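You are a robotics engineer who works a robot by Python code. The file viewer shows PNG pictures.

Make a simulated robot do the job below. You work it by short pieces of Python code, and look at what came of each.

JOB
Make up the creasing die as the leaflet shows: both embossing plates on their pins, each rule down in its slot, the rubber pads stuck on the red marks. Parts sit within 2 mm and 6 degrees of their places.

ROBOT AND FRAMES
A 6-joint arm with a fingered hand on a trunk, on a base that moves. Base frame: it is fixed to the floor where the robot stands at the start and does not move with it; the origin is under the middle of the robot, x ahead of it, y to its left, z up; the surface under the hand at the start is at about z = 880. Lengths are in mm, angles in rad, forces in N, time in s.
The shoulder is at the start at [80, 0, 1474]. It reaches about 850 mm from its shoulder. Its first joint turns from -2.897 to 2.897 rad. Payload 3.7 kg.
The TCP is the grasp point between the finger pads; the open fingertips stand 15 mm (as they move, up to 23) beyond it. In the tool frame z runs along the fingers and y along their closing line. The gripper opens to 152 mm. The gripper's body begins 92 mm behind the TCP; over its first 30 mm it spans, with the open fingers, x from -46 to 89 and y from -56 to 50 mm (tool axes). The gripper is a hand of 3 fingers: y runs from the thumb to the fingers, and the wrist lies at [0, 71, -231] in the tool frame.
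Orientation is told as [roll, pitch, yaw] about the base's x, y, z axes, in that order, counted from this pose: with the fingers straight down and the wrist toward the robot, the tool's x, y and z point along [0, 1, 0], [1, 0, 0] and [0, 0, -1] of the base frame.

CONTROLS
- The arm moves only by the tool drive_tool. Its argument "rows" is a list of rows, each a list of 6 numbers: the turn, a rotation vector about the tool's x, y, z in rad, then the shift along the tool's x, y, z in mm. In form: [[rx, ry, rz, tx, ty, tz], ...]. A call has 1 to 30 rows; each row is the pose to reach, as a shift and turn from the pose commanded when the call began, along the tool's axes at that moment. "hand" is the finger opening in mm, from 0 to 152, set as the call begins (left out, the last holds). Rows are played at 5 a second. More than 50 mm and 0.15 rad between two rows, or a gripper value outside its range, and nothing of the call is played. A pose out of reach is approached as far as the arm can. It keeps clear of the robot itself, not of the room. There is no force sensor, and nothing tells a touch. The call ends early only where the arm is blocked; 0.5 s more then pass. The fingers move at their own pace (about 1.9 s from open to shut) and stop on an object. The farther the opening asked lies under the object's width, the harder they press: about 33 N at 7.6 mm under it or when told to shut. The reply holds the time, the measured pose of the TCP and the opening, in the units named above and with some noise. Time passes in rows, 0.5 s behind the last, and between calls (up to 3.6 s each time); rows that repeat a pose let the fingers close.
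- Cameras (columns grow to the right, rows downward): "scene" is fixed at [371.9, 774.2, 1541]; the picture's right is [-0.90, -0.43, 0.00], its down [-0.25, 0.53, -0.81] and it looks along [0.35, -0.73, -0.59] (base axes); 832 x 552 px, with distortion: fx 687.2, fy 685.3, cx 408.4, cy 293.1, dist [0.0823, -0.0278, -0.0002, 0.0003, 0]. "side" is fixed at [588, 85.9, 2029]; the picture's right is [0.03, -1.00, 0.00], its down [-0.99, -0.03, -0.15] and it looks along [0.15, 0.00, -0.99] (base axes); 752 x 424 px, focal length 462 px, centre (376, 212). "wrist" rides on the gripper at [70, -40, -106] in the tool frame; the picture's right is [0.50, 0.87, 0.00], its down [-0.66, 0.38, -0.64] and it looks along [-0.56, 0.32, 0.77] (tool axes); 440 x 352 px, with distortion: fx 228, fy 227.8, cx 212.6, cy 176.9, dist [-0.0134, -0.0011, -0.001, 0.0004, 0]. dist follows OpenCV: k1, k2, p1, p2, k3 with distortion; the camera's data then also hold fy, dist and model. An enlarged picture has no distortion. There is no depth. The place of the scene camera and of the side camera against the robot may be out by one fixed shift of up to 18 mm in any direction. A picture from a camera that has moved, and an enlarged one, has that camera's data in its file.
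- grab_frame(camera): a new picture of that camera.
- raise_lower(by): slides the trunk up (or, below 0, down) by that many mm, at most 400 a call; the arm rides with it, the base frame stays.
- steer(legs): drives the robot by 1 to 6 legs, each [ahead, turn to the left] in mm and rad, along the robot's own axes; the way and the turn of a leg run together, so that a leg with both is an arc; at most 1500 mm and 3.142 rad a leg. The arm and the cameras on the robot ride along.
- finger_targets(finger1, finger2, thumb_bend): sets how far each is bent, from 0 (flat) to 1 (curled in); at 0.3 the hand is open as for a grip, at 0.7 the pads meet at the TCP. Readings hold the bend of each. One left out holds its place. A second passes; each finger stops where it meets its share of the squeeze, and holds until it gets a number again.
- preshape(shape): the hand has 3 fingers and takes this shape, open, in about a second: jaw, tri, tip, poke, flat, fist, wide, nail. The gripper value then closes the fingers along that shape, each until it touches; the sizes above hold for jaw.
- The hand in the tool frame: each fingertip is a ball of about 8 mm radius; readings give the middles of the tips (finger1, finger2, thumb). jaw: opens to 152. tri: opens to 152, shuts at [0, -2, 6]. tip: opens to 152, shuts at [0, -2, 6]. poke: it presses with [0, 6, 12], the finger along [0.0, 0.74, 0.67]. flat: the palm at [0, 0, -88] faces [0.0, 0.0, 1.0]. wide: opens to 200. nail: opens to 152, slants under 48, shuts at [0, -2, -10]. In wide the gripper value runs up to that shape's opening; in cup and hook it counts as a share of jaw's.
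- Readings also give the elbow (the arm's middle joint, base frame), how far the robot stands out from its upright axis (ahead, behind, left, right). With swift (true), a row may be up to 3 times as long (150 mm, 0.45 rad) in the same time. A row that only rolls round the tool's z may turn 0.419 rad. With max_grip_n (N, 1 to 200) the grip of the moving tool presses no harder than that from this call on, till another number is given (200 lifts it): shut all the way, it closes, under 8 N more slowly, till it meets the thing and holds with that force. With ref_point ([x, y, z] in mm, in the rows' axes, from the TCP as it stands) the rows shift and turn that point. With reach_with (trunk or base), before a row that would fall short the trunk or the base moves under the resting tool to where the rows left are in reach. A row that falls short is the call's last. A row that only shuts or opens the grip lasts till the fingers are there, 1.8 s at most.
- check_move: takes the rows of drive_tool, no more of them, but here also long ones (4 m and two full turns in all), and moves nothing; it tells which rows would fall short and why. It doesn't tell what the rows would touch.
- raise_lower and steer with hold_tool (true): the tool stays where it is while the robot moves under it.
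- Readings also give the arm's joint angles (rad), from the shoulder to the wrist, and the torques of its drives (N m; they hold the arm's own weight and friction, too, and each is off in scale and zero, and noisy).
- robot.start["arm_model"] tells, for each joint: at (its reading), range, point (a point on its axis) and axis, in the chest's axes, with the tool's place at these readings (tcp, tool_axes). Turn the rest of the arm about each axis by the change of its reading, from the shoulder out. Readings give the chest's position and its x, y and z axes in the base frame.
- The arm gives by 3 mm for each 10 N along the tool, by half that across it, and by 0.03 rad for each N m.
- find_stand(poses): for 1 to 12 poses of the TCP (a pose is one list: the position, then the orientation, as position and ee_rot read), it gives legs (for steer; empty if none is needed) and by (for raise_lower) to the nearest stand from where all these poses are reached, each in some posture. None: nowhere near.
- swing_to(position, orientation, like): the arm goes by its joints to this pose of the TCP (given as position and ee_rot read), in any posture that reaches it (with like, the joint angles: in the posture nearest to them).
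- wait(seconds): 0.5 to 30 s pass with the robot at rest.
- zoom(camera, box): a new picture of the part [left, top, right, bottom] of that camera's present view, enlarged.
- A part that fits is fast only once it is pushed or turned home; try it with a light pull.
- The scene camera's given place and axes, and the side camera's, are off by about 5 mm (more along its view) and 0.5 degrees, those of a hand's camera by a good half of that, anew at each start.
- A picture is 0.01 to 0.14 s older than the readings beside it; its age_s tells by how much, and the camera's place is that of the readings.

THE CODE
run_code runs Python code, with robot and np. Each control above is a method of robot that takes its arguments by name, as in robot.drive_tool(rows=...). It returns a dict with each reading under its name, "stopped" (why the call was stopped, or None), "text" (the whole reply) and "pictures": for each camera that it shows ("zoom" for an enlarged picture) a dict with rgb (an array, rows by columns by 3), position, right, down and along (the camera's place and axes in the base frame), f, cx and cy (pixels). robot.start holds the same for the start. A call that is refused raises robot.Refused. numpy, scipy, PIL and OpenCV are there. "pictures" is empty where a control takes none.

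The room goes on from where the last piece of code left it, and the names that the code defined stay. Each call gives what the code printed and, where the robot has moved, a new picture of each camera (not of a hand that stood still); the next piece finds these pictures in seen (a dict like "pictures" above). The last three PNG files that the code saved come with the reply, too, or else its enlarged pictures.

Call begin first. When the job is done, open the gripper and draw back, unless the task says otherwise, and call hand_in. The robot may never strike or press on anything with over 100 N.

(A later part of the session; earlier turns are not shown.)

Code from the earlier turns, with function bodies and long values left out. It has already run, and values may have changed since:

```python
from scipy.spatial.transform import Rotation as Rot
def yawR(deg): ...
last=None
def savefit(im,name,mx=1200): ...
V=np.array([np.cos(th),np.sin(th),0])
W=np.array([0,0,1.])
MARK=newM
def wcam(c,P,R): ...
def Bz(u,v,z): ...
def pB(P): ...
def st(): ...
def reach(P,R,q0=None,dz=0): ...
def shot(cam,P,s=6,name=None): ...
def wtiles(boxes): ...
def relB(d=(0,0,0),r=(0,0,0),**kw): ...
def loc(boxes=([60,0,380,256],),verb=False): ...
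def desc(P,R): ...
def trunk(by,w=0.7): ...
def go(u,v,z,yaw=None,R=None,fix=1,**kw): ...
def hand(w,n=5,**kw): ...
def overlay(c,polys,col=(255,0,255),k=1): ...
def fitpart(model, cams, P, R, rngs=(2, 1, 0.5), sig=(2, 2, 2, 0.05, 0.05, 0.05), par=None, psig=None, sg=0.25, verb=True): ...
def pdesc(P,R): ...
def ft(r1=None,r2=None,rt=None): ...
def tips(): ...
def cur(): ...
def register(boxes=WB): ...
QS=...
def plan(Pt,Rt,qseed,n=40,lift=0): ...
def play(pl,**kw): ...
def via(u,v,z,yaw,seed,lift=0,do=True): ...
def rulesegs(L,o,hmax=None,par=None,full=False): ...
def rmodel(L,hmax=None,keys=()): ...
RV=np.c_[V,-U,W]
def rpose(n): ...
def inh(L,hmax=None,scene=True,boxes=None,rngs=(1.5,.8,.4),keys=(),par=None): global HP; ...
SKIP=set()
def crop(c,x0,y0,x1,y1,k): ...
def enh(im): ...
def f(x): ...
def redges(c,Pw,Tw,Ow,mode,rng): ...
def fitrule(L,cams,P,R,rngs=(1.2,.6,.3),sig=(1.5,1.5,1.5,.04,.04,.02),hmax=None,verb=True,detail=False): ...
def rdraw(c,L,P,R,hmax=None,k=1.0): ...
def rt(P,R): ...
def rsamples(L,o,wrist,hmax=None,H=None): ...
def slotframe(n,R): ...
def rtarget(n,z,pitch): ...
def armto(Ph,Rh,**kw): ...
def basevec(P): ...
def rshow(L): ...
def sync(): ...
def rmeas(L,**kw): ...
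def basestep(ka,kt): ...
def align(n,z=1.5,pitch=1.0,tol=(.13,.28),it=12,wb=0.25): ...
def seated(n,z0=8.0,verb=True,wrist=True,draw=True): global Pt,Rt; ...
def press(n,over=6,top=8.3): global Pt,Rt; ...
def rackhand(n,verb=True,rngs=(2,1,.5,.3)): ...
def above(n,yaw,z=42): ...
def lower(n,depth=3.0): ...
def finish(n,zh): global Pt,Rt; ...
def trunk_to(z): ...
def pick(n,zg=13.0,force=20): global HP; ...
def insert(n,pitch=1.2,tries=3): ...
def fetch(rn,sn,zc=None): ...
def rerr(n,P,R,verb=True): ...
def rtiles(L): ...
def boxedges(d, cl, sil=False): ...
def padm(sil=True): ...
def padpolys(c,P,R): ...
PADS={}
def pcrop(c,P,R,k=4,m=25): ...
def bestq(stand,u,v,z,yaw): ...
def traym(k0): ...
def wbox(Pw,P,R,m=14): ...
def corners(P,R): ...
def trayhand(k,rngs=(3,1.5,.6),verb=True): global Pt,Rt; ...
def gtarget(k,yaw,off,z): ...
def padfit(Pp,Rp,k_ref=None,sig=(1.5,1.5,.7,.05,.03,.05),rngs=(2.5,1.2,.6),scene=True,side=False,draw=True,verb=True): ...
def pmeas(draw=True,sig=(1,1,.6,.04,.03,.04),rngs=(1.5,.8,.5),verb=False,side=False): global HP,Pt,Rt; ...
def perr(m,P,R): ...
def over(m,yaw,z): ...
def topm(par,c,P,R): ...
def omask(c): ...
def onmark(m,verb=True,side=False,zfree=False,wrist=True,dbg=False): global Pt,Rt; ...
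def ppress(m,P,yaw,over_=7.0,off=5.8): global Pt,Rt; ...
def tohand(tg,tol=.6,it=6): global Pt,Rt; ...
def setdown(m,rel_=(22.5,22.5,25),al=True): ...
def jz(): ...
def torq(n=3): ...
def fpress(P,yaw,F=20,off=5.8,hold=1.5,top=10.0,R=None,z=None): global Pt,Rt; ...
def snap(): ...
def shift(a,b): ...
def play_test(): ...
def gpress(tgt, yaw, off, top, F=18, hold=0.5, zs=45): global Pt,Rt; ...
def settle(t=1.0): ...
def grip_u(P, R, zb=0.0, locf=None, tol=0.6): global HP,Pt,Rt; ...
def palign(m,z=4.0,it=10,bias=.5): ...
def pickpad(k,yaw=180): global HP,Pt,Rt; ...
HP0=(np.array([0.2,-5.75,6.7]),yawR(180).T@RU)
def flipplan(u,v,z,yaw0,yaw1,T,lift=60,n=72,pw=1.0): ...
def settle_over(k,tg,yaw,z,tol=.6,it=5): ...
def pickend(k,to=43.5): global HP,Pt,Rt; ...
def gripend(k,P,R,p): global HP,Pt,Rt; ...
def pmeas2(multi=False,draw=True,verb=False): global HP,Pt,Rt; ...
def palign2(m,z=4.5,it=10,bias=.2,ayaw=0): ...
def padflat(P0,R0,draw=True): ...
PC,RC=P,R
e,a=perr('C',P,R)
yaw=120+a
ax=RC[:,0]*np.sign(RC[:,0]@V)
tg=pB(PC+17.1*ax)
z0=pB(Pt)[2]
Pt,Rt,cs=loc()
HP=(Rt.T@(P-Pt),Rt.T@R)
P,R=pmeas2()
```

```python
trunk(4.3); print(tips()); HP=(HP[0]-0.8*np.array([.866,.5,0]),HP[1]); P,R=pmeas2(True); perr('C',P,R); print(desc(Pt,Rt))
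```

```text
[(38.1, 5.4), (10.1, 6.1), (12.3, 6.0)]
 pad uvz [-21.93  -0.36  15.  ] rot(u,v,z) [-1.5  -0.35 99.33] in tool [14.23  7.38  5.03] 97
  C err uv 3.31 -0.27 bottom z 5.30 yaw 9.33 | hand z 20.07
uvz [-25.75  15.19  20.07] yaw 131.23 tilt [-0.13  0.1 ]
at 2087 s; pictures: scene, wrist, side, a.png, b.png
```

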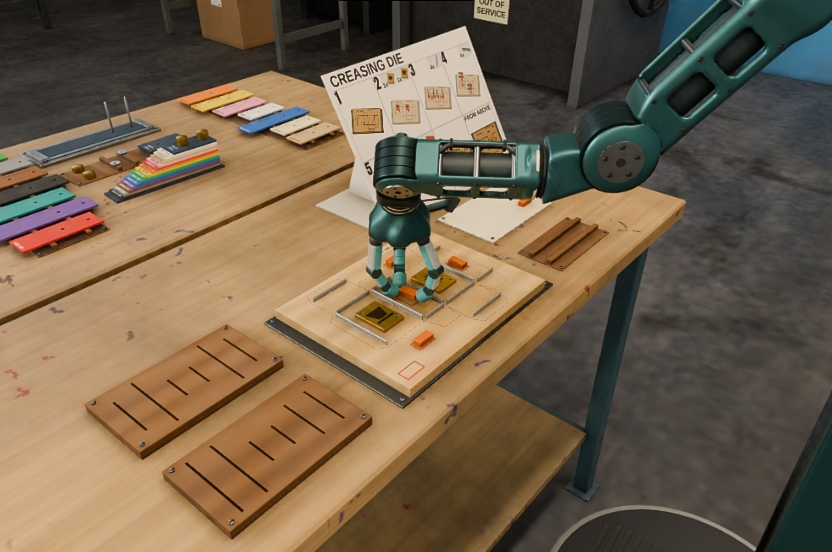

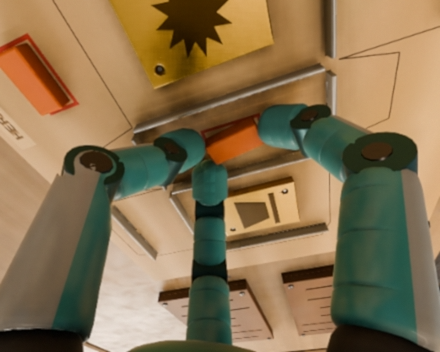

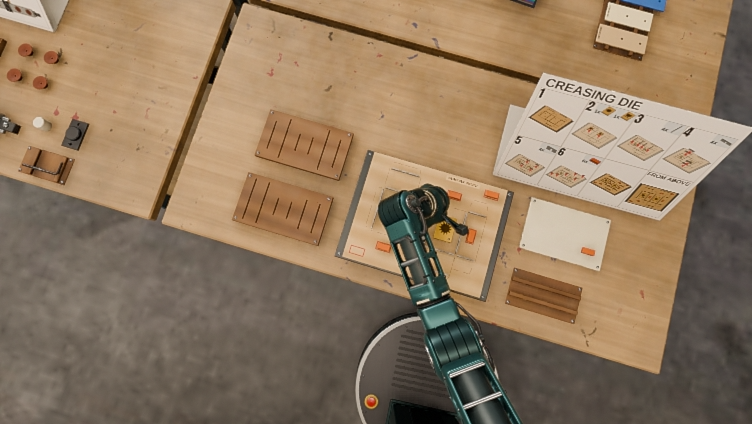

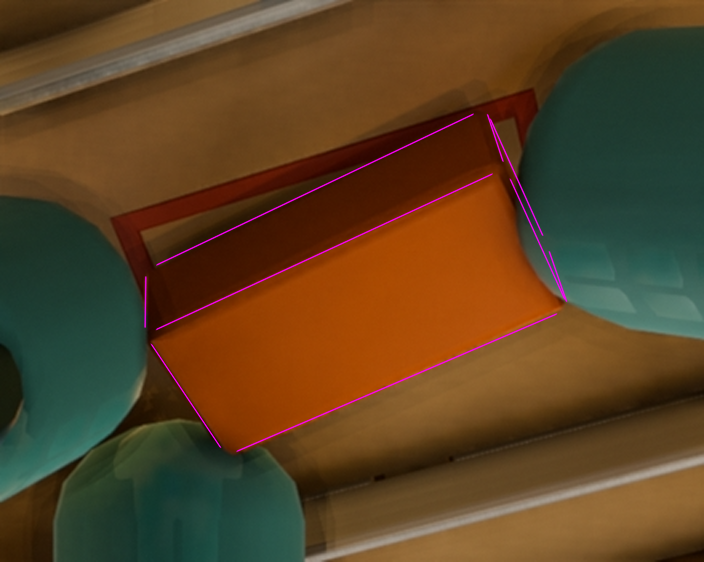

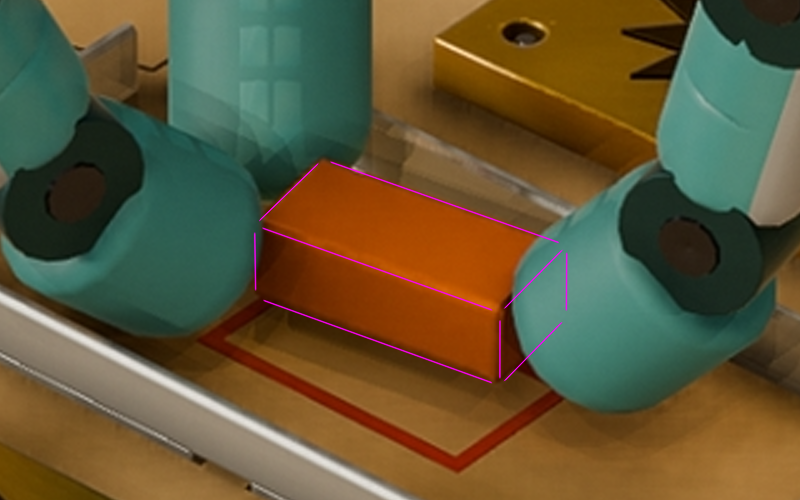

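```python
assert palign2('C',z=5.0,bias=0,it=12)
z0=pB(Pt)[2]; by=15.1-z0; trunk(by); P,R=pmeas2(); perr('C',P,R); print('short by %.2f'%(pB(Pt)[2]-z0-by),tips())
```

```text
pad uvz [-21.89  -0.43  15.02] rot(u,v,z) [-1.7  -0.58 99.39] in tool [14.3   7.4   5.01] 94
  C err uv 3.38 -0.29 bottom z 5.33 yaw 9.39 | hand z 20.07
 pad uvz [-24.66  -0.72  15.86] rot(u,v,z) [-1.62 -0.8  90.37] in tool [14.26  7.41  5.02] 101
  C err uv 0.61 -0.58 bottom z 6.16 yaw 0.37 | hand z 20.93
 pad uvz [-26.45  -0.13  13.96] rot(u,v,z) [-1.66 -0.86 89.9 ] in tool [14.23  7.37  5.01] 98
  C err uv -1.17 0.02 bottom z 4.27 yaw -0.10 | hand z 19.04
 pad uvz [-24.72  -0.04  14.72] rot(u,v,z) [-1.79 -1.1  89.96] in tool [14.27  7.37  4.98] 102
  C err uv 0.59 0.15 bottom z 5.03 yaw -0.04 | hand z 19.75
 pad uvz [-26.22   0.13  14.57] rot(u,v,z) [-1.79 -0.9  90.1 ] in tool [14.24  7.38  5.02] 97
  C err uv -0.92 0.29 bottom z 4.87 yaw 0.10 | hand z 19.65
 pad uvz [-24.89   0.18  13.56] rot(u,v,z) [-1.48 -0.7  89.87] in tool [14.2   7.34  4.98] 88
  C err uv 0.36 0.30 bottom z 3.86 yaw -0.13 | hand z 18.59
 pad uvz [-24.89  -0.01   9.94] rot(u,v,z) [-1.63 -0.97 90.43] in tool [14.3   7.43  5.01] 122
  C err uv 0.39 0.16 bottom z 0.24 yaw 0.43 | hand z 14.99
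short by -0.11 [(38.1, 5.4), (10.1, 6.1), (12.3, 6.0)]
at 2096 s; pictures: scene, wrist, side, a.png, b.png
```

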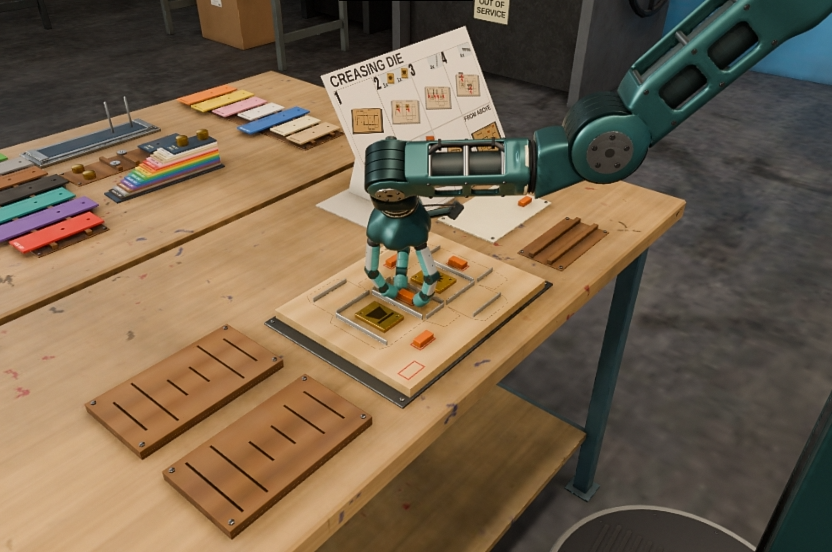

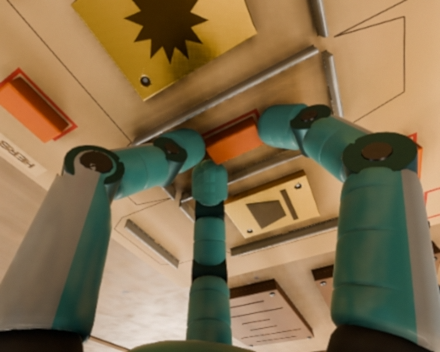

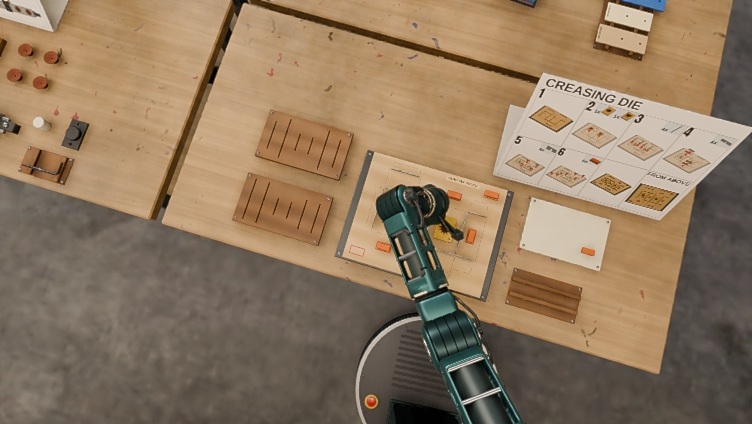

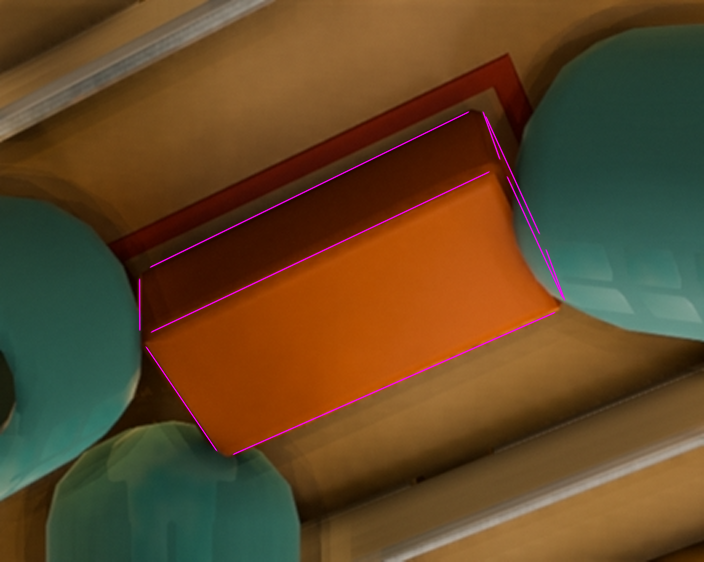

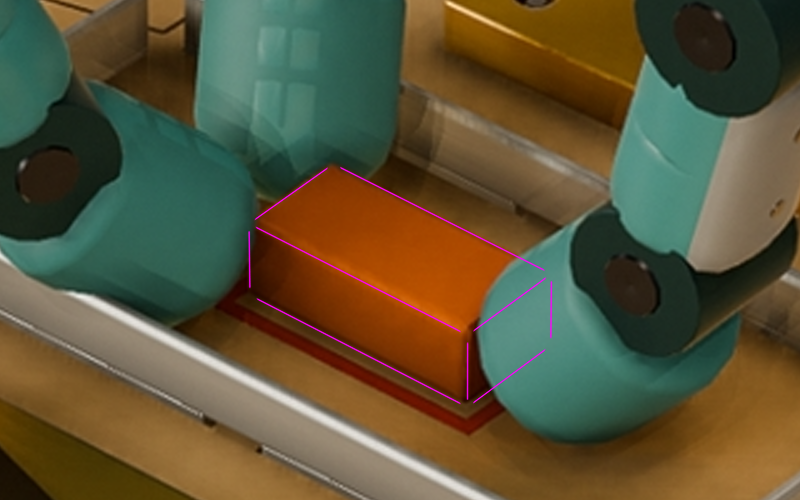

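```python
print(ft(38.5,10.8,11.8)); print(ft(42,12,13)); trunk(16); P,R=onmark('C'); e,a=perr('C',P,R)
if np.hypot(*e[:2])<1.0 and abs(a)<3:
    relB((0,0,12),step=6); settle(.5); hand(0,n=10,max_grip_n=7); p=pB(P); gpress((p[0],p[1]),150,(-5.8,0),10.0,F=19,hold=1.5); hand(34,n=4); P,R=onmark('C')
```

```text
[(42.2, 6.1), (12.3, 5.6), (12.3, 6.0)]
[(42.3, 6.2), (13.5, 5.6), (14.5, 6.8)]
 fit n [54, 50] med 0.37 sd [0.02 0.01 0.02] [0.02 0.02 0.08] par []
 pad uvz [-25.47  -0.08   9.62] rot(u,v,z) [-0.   0.  93.1]
  C err uv -0.47 -0.08 bottom z -0.08 yaw 3.10 | hand z 31.24
  C err uv -0.47 -0.08 bottom z -0.08 yaw 3.10 | hand z 31.24
at 2100 s; pictures: scene, wrist, side, a.png, b.png
```

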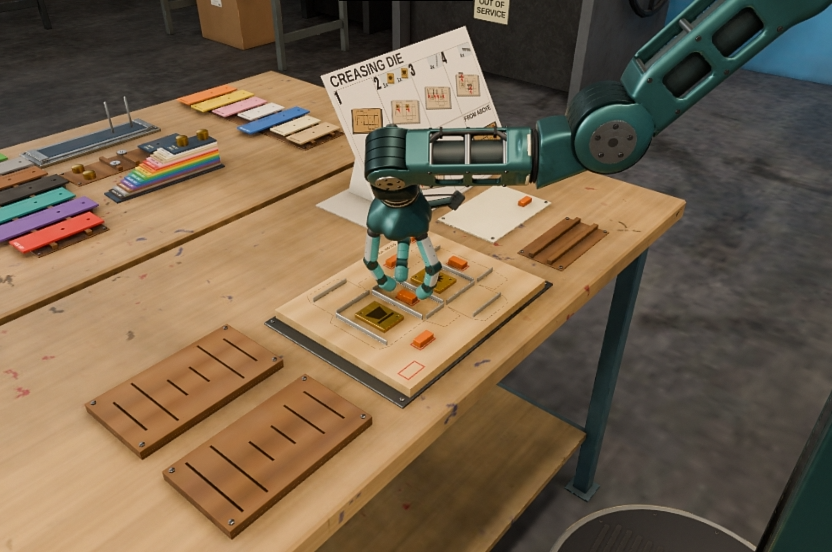

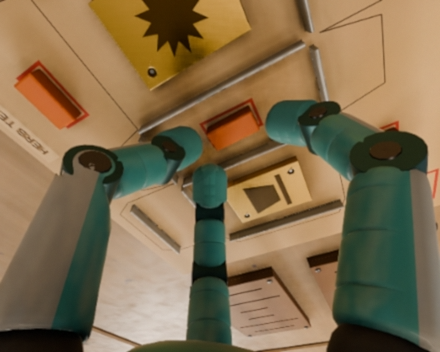

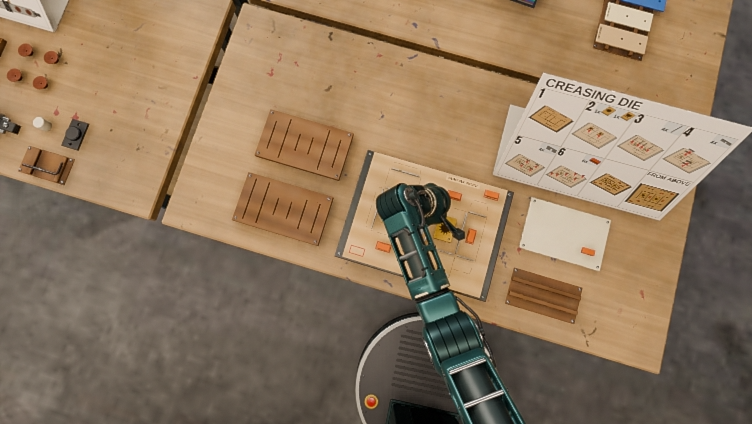

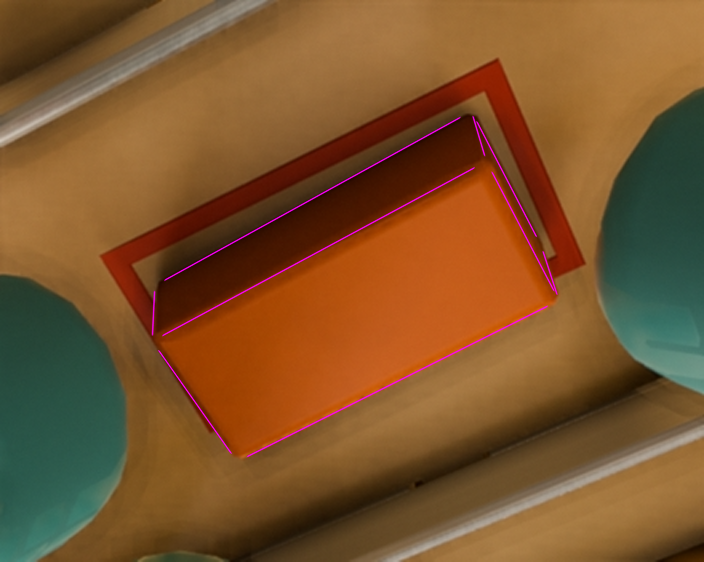

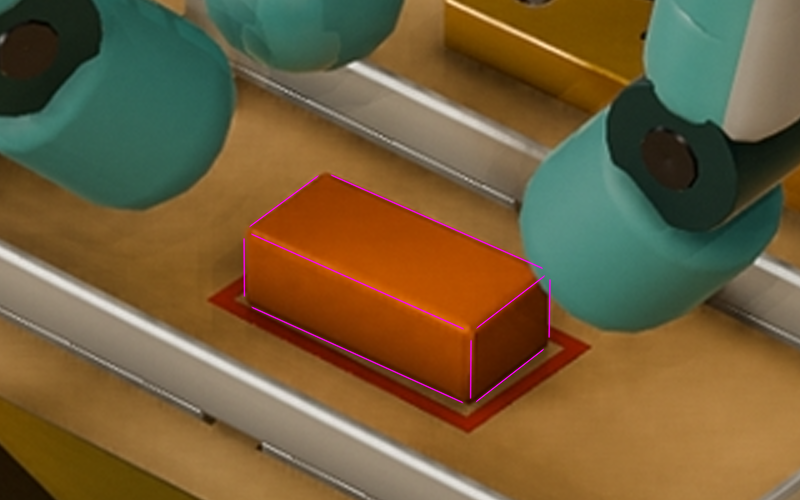

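```python
relB((0,0,12),step=6); settle(.5); hand(0,n=10,max_grip_n=7); print(tips()); p=pB(P); gpress((p[0],p[1]),152,(-5.8,-.3),10.0,F=19,hold=1.5); hand(34,n=4); P,R=onmark('C')
print(reach(Bz(-165,-112,16),yawR(90),QS[90]),last['chest position'])
```

```text
[(7.4, 6.6), (7.2, 7.5), (6.0, 7.2)]
  press (np.float64(-25.468732216216157), np.float64(-0.0787671748146217)) over 13.1 F 18.7 uvz [-30.56  -0.06  24.18] yaw 151.73 tilt [0.39 0.67] None
 fit n [72, 42] med 0.6 sd [0.01 0.01 0.01] [0.02 0.02 0.08] par []
 pad uvz [-25.52  -0.22   9.68] rot(u,v,z) [ 0.   -0.   93.14]
  C err uv -0.52 -0.22 bottom z -0.02 yaw 3.14 | hand z 36.41
(array([-0.8933,  1.0027,  0.    ,  0.0349, -0.3576, -1.6398, -0.5016]), False, -1) [213.8, -105.4, 1472.2]
at 2122 s; pictures: scene, wrist, side, a.png, b.png
```

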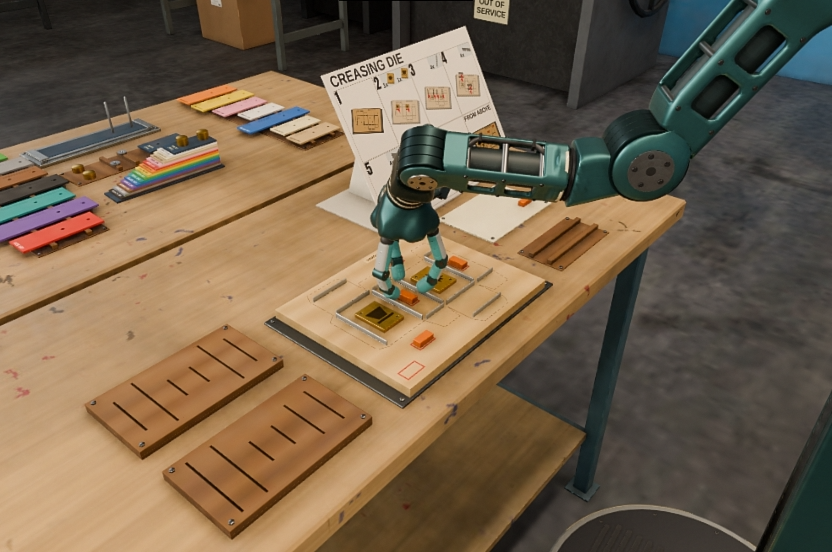

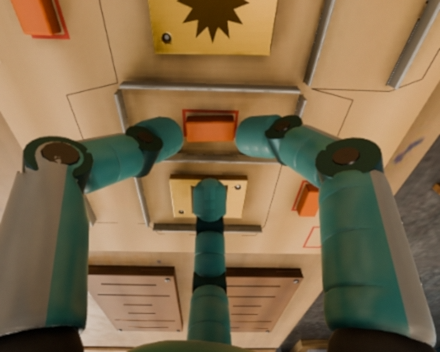

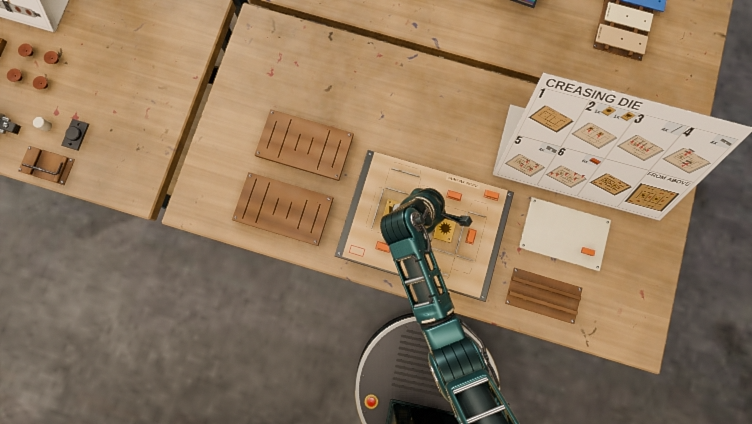

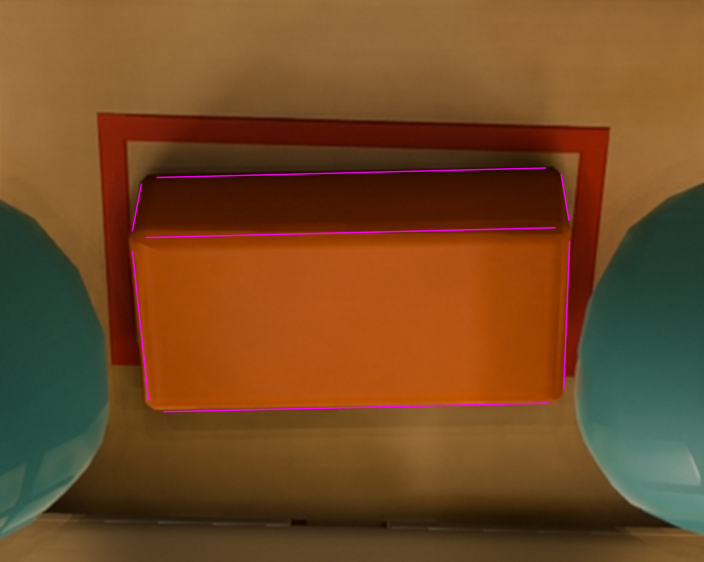

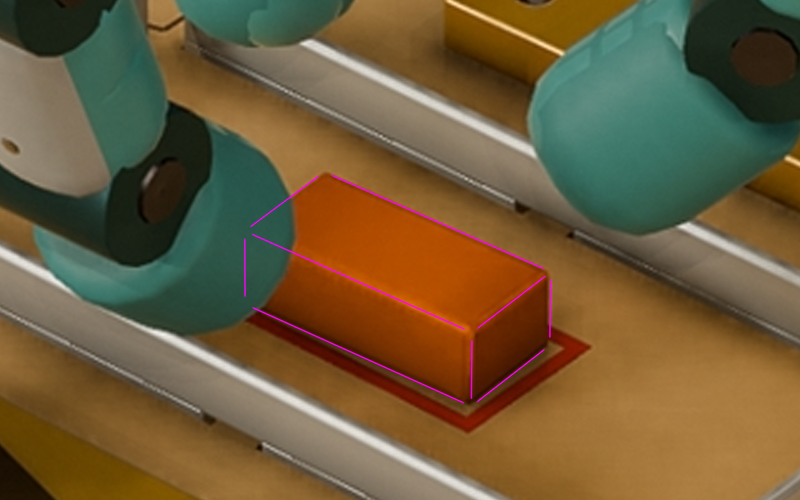

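```python
Pp,Rp=PADS['a3']; P,R,_,_=fitpart(padm(),[shot('scene',Pp),shot('side',Pp)],Pp,Rp,rngs=(2,1,.6),sig=(2,2,.5,.001,.001,.05)); print(pdesc(P,R),pdesc(Pp,Rp))
assert np.abs(P-Pp).max()<.6
relB((0,0,25),step=10); go(-70,-70,62,180,fix=0)
pl,mm,info=flipplan(360,10,60,180,-180,58); print(mm,info); assert mm>.12
play(pl); print(desc(*cur()),last['joint angles']); trunk_to(1435); pickpad('a3')
```

```text
fit n [48, 66] med 0.49 sd [0.02 0.04 0.04] [0.06 0.06 0.11] par []
uvz [387.24  47.13  -4.35] rot(u,v,z) [-0.04 -0.02  0.25] uvz [387.3   47.16  -4.4 ] rot(u,v,z) [0.  0.  0.1]
0.25 (array([ 0.51,  0.25,  0.  ,  1.6 ,  0.29, -1.22,  2.7 ]), np.float64(0.1))
uvz [359.47  10.69  59.14] yaw -179.97 tilt [ 0.02 -0.21] [0.51, 0.258, 0.0, 1.595, 0.286, -1.218, 2.704]
 fit n [66, 61] med 0.44 sd [0.03 0.07 0.13] [0.12 0.25 0.08] par []
  hand uvz [387.24  42.56  22.09] yaw -179.75 tilt [-0.03 -1.98] cur [386.56  41.23  21.82]
  hand uvz [387.13  39.79  15.9 ] yaw -179.76 tilt [ 0.07 -2.16] cur [386.47  38.18  15.51]
  hand uvz [386.69  41.87  14.62] yaw -179.72 tilt [-0.03 -1.98] cur [385.93  41.02  14.16]
  hand uvz [386.88  41.43   4.15] yaw -179.96 tilt [-0.95 -1.48] cur [386.19  41.06   4.9 ]
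  hand uvz [386.1   40.87   2.54] yaw -179.74 tilt [-0.  -2.1] cur [385.52  40.34   2.21]
[ 1.2243 -6.5328  6.7019]
[(18.6, 5.8), (18.1, 6.2), (21.7, 5.4)]
[(15.5, 6.7), (15.8, 6.7), (17.4, 6.7)]
 fit n [41, 14] med 0.65 sd [0.05 0.04 0.07] [0.27 0.48 0.17] par []
 pad uvz [387.23  45.9    0.82] rot(u,v,z) [ 2.19 -1.49  0.79] in tool [ 1.15 -5.3   7.53]
at 2159 s; pictures: scene, wrist, side, a.png, b.png
```

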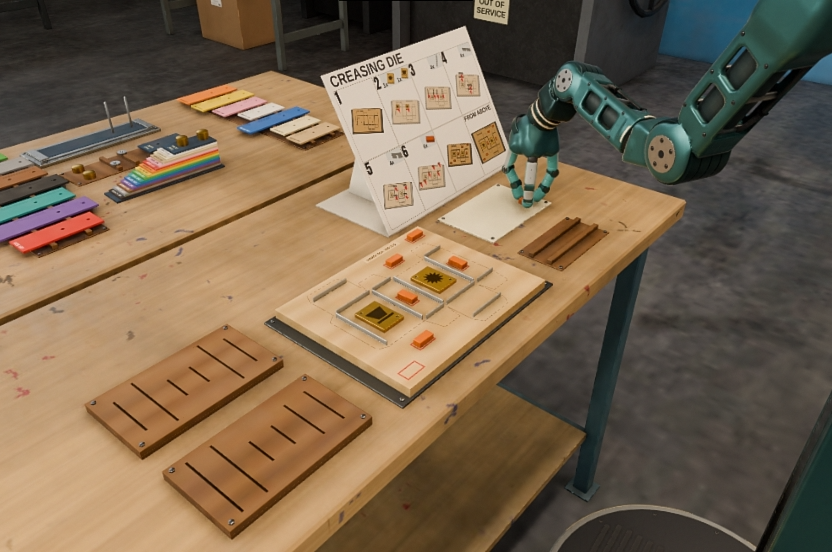

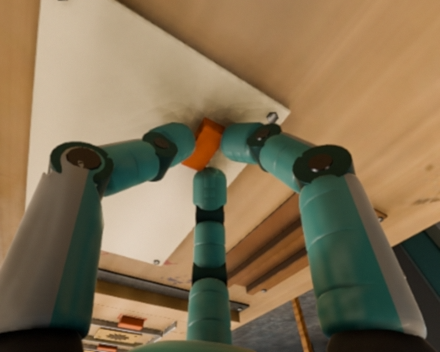

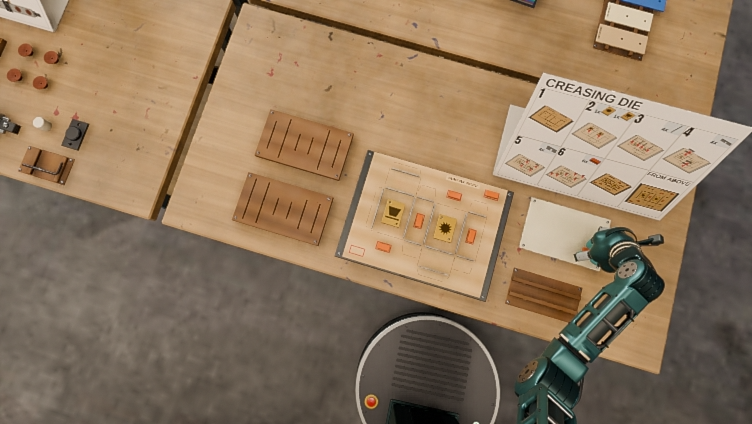

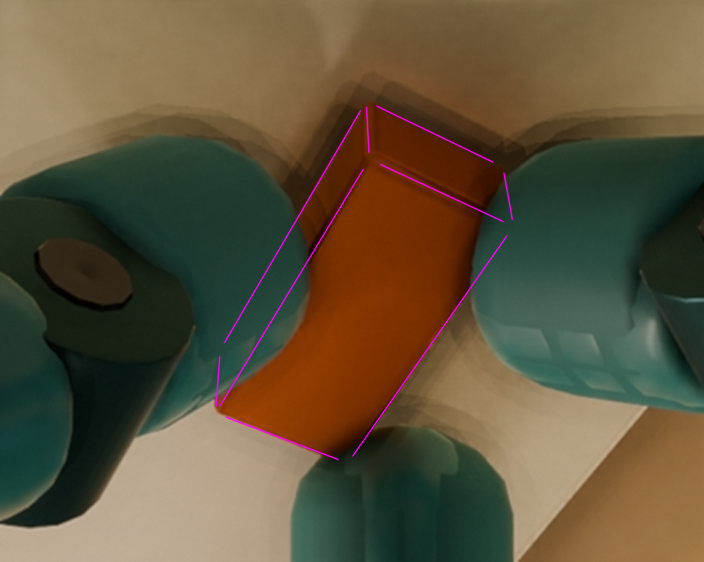

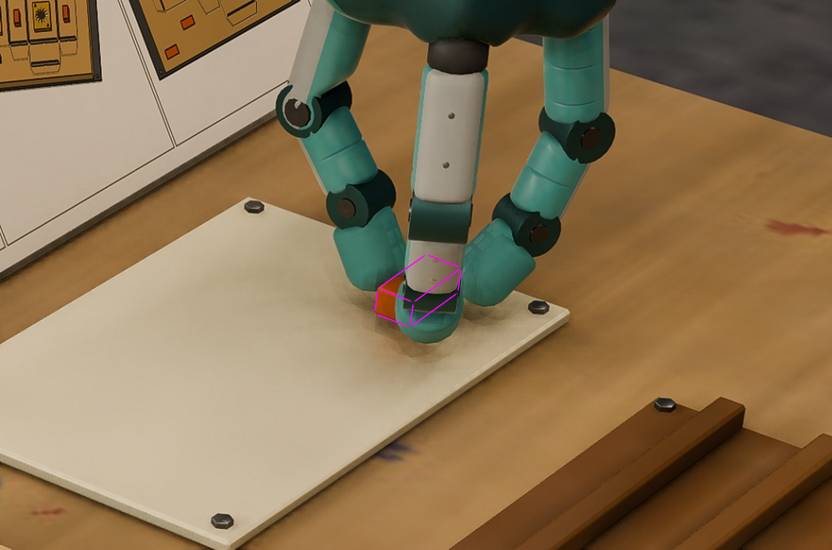

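```python
bx=[170,105,250,169]; i0=wtiles([bx])[0]['rgb']; settle(4); relB((0,0,14),step=7); settle(2); i1=wtiles([bx])[0]['rgb']
m0,m1=[omask({'rgb':i,'f':1,'position':np.zeros(3)})['rgb'][...,0]>200 for i in (i0,i1)]; print((m0^m1).sum(),m0.sum()); savefit(np.hstack([i0,i1]),'c.png')
assert (m0^m1).sum()<.06*m0.sum()
relB((0,0,33),step=10); settle(.5); go(360,10,60,180,fix=0); trunk_to(1462)
u,v,_=over('BL',180,0); pl,mm,info=flipplan(u,v,55,180,540,58); print(mm,info); assert mm>.1
play(pl); print(desc(*cur()),tips()); go(u,v,31,180); SKIP.add('BL'); loc(verb=True); HP=(np.array([1.0,-5.4,7.2]),HP0[1]); P,R=pmeas(verb=True); perr('BL',P,R)
```

```text
1205 33520
0.14 (array([-0.93,  0.35,  0.  ,  1.48, -0.58, -1.44, -2.17]), np.float64(0.1))
uvz [-148.91 -117.31   55.91] yaw -179.83 tilt [-0.41  0.51] [(15.5, 6.7), (15.8, 6.7), (17.4, 6.7)]
locate n [20] d [ 0.09 -0.21  0.55] [ 0.3  0.1 -0. ] med 0.1 sd [0.25 0.31 0.68]
 fit n [41, 22] med 0.42 sd [0.04 0.04 0.04] [0.23 0.44 0.17] par []
 pad uvz [-147.35 -111.71   23.67] rot(u,v,z) [ 5.07 -1.22  0.06] in tool [ 1.68 -5.4   7.45]
  BL err uv 0.86 1.15 bottom z 14.01 yaw 0.06 | hand z 31.12
at 2192 s; pictures: scene, wrist, side, c.png, a.png, b.png
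```

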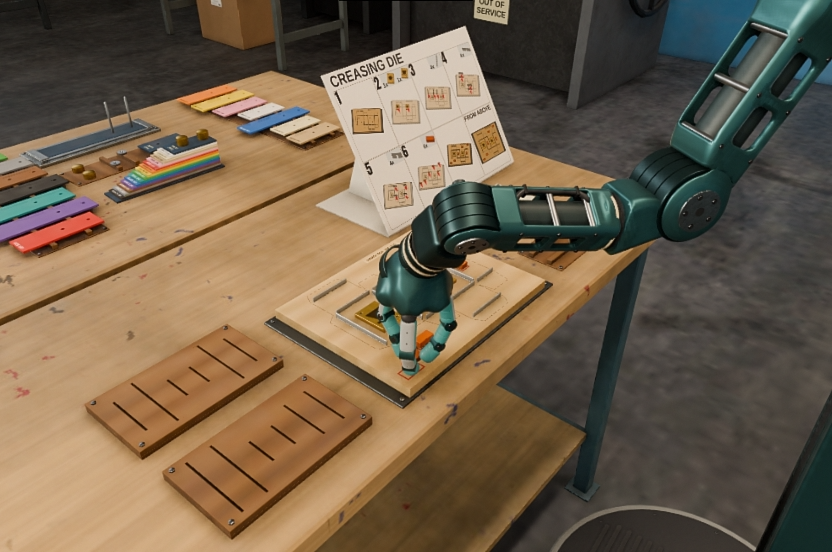

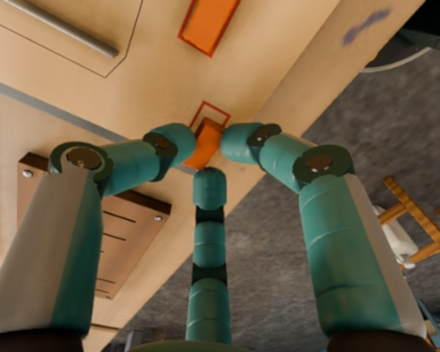

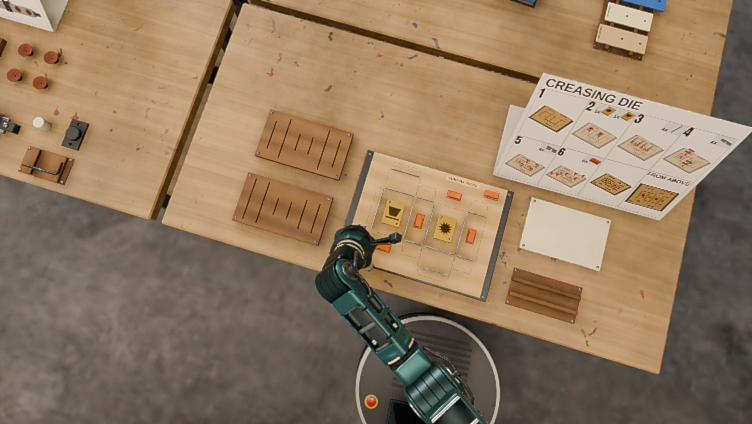

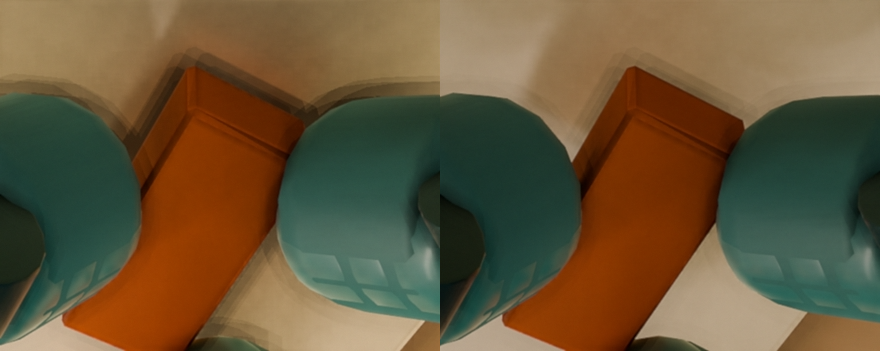

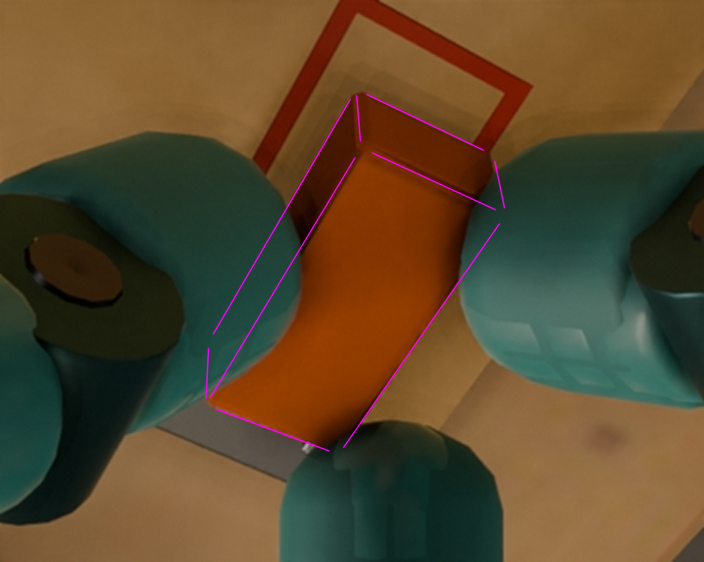

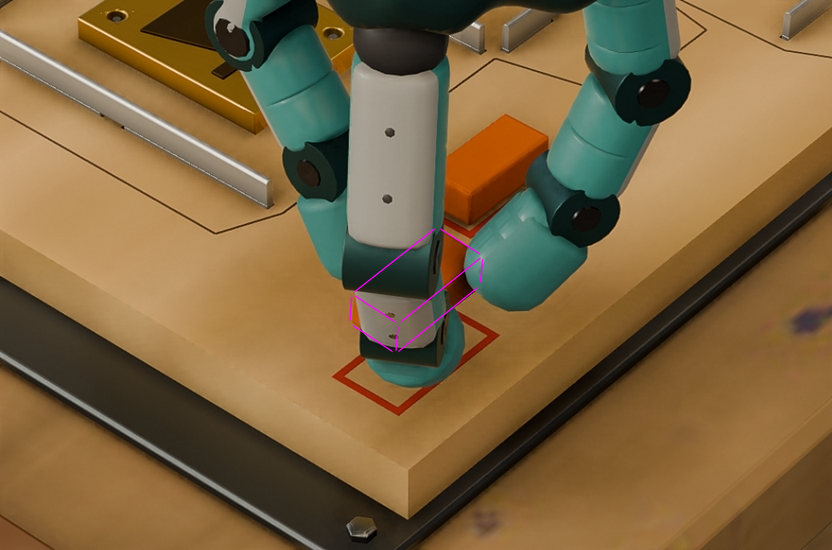

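```python
SKIP.discard('BL'); SKIP.discard('B')
a=loc(boxes=([60,0,380,256],[165,80,255,152],[60,0,250,152]),verb=True); print(desc(*a[:2]))
c=wcam(a[2][1],a[0],a[1]); u_,v_,_=MARK['BL']
fr=lambda hw,hh,u_=u_,v_=v_:[np.array([Bz(u_+x*hw,v_+y*hh,0) for x,y in ((-1,-1),(1,-1),(1,1),(-1,1),(-1,-1))])]
im1=overlay(c,fr(18,10)+fr(16,8),col=(0,255,255),k=1.4); c2=wcam(a[2][2],a[0],a[1]); im2=overlay(c2,fr(18,10)+fr(18,10,-90,-85),col=(0,255,255),k=1.4)
savefit(np.hstack([im1,im2]),'a.png')
```

```text
locate n [24, 12, 29] d [ 0.63 -0.38  1.42] [ 0.1 -0.4  1. ] med 0.2 sd [0.04 0.07 0.07]
uvz [-148.6  -117.31   31.99] yaw 179.66 tilt [0.06 0.04]
at 2192 s; pictures: a.png
```

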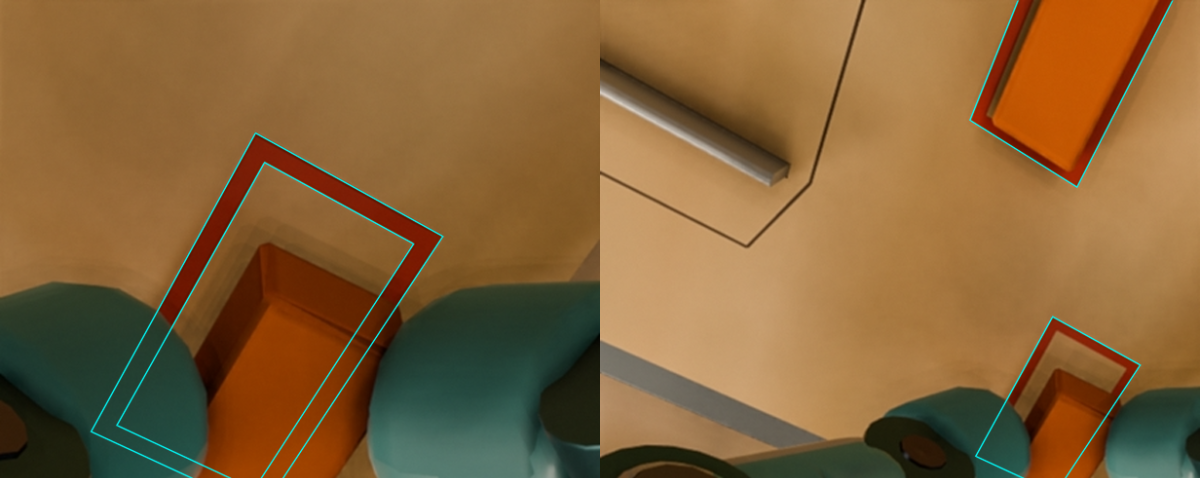

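```python
_loc=loc
def loc(boxes=([60,0,380,256],[165,80,255,152],[60,0,250,152]),verb=False): return _loc(boxes,verb)
Pt,Rt=a[:2]; sync(); HP=(np.array([1.2,-5.4,7.6]),HP[1])
assert palign('BL',z=6.0,bias=.3); loc(verb=True)
P,R=Pt+Rt@HP[0],Rt@HP[1]; e,a=perr('BL',P,R); z0=pB(Pt)[2]
by=max(-e[2]-0.2,15.4-z0); trunk(by); print(ft(22.5,22.5,25)); trunk(15); SKIP.add('BL'); P,R=onmark('BL')
```

```text
pad uvz [-147.17 -112.14   23.81] rot(u,v,z) [ 5.3  -0.32  0.29] in tool [ 1.38 -5.17  8.18]
  BL err uv 0.88 0.76 bottom z 14.16 yaw 0.29 | hand z 31.99
 pad uvz [-147.79 -113.52   15.2 ] rot(u,v,z) [ 4.27 -0.83  0.32] in tool [ 1.28 -5.32  8.3 ]
  BL err uv 0.35 -0.80 bottom z 5.53 yaw 0.32 | hand z 23.50
 pad uvz [-148.56 -112.72   15.11] rot(u,v,z) [ 4.56 -0.85 -0.23] in tool [ 1.26 -5.35  8.33]
  BL err uv -0.41 0.05 bottom z 5.44 yaw -0.23 | hand z 23.43
 pad uvz [-147.93 -113.46   15.02] rot(u,v,z) [ 4.43 -0.8  -0.13] in tool [ 1.3  -5.37  8.3 ]
  BL err uv 0.20 -0.72 bottom z 5.35 yaw -0.13 | hand z 23.31
locate n [20, 4, 21] d [ 0.28 -0.07  0.55] [-0.6 -0.8  0.9] med 0.16 sd [0.03 0.07 0.12]
  BL err uv 0.20 -0.72 bottom z 5.35 yaw -0.13 | hand z 23.31
[(24.0, 6.3), (23.4, 5.7), (25.9, 6.9)]
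 fit n [54, 18] med 0.52 sd [0.01 0.02 0.02] [0.02 0.02 0.09] par []
 pad uvz [-147.81 -113.2     9.39] rot(u,v,z) [-0.   -0.   -0.31]
  BL err uv 0.19 -1.20 bottom z -0.31 yaw -0.31 | hand z 32.09
at 2201 s; pictures: scene, wrist, side, a.png, b.png
```

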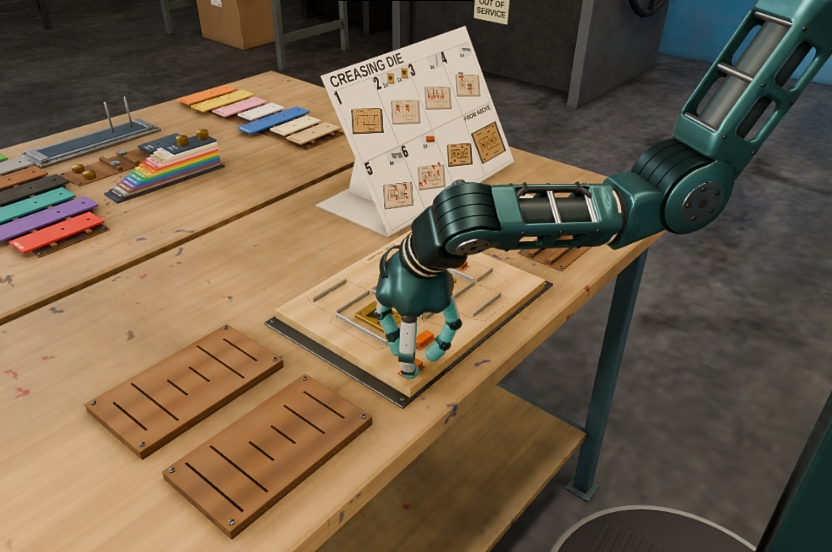

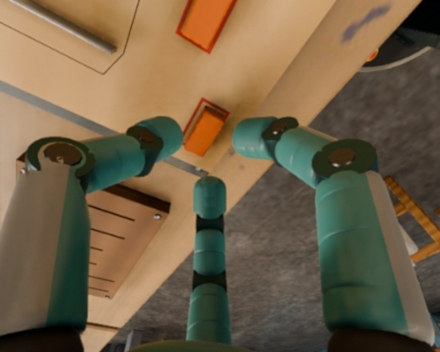

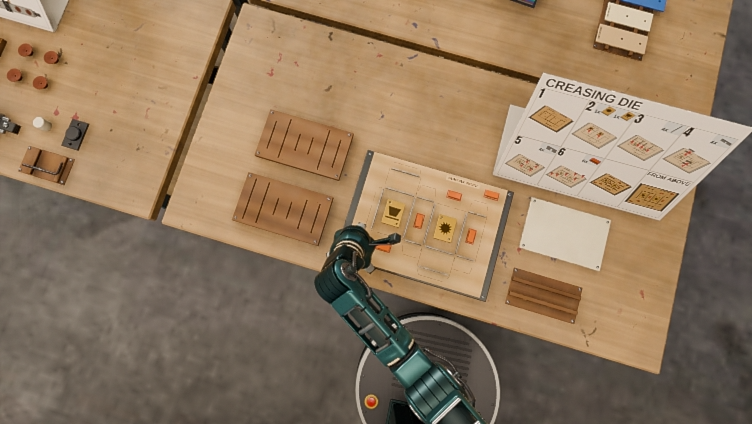

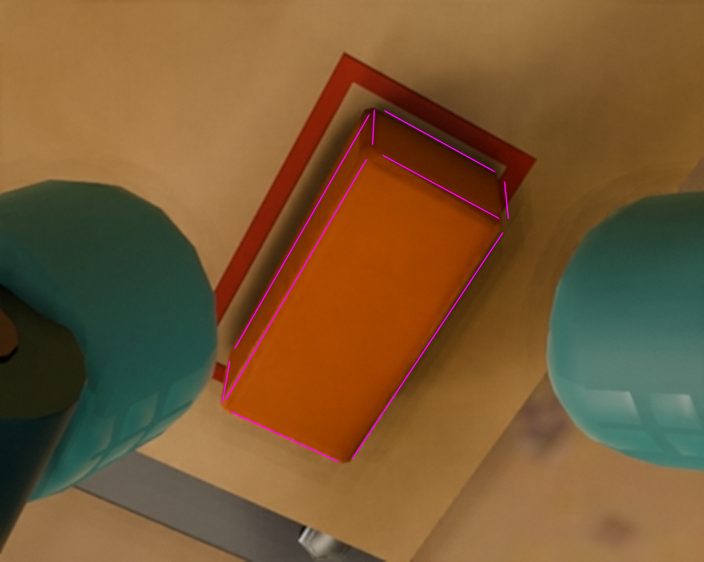

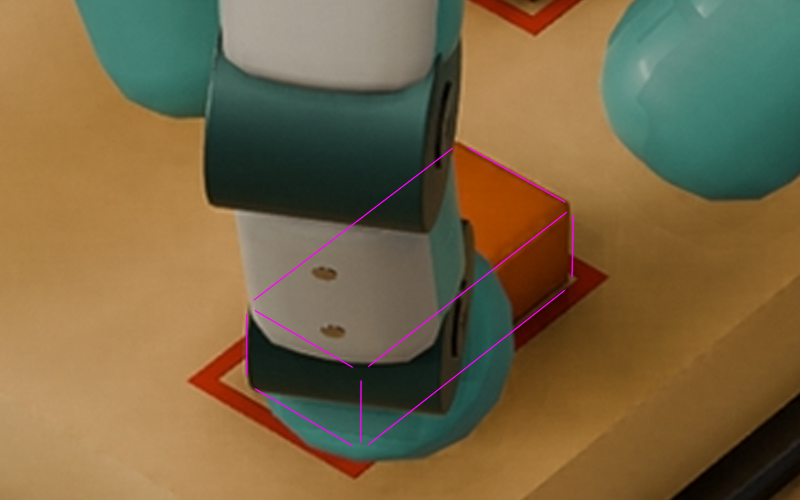

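```python
SKIP.discard('BL'); Pt,Rt,cs=loc(verb=True); P,R=onmark('BL')
tg=pB(P+5.8*yawR(180)[:,1]); tg[2]=30; print(tohand(tg,.6,8)); trunk(15.9-pB(Pt)[2]); P,R=onmark('BL'); print(desc(Pt,Rt),Rt.T@(P-Pt))
grip_u(P,R); trunk(7); P,R=pmeas(sig=(1,1,1.,.06,.03,.04),verb=True); perr('BL',P,R)
```

```text
locate n [19, 0, 20] d [-0.1  -0.21  0.69] [0.6 0.1 0.7] med 0.13 sd [0.21 0.26 0.56]
 fit n [54, 18] med 0.53 sd [0.01 0.02 0.02] [0.02 0.02 0.09] par []
 pad uvz [-147.81 -113.16    9.38] rot(u,v,z) [-0.   -0.   -0.37]
  BL err uv 0.19 -1.16 bottom z -0.32 yaw -0.37 | hand z 32.02
True
 fit n [54, 15] med 0.51 sd [0.01 0.02 0.02] [0.02 0.02 0.09] par []
 pad uvz [-147.81 -113.21    9.57] rot(u,v,z) [-0.   0.   0.3]
  BL err uv 0.19 -1.21 bottom z -0.13 yaw 0.30 | hand z 16.15
uvz [-147.45 -118.71   16.15] yaw 179.61 tilt [0.05 0.01] [-0.4006 -5.4957  6.5867]
[(18.6, 6.1), (18.7, 6.4), (21.9, 6.4)]
[(16.3, 6.8), (17.1, 5.4), (18.1, 6.6)]
 fit n [38, 21] med 0.57 sd [0.04 0.04 0.03] [0.23 0.44 0.14] par []
 pad uvz [-148.23 -113.78   16.36] rot(u,v,z) [ 5.55  0.19 -0.17] in tool [-0.83 -5.14  6.94]
  BL err uv -0.26 -0.84 bottom z 6.71 yaw -0.17 | hand z 23.30
at 2209 s; pictures: scene, wrist, side, a.png, b.png
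```

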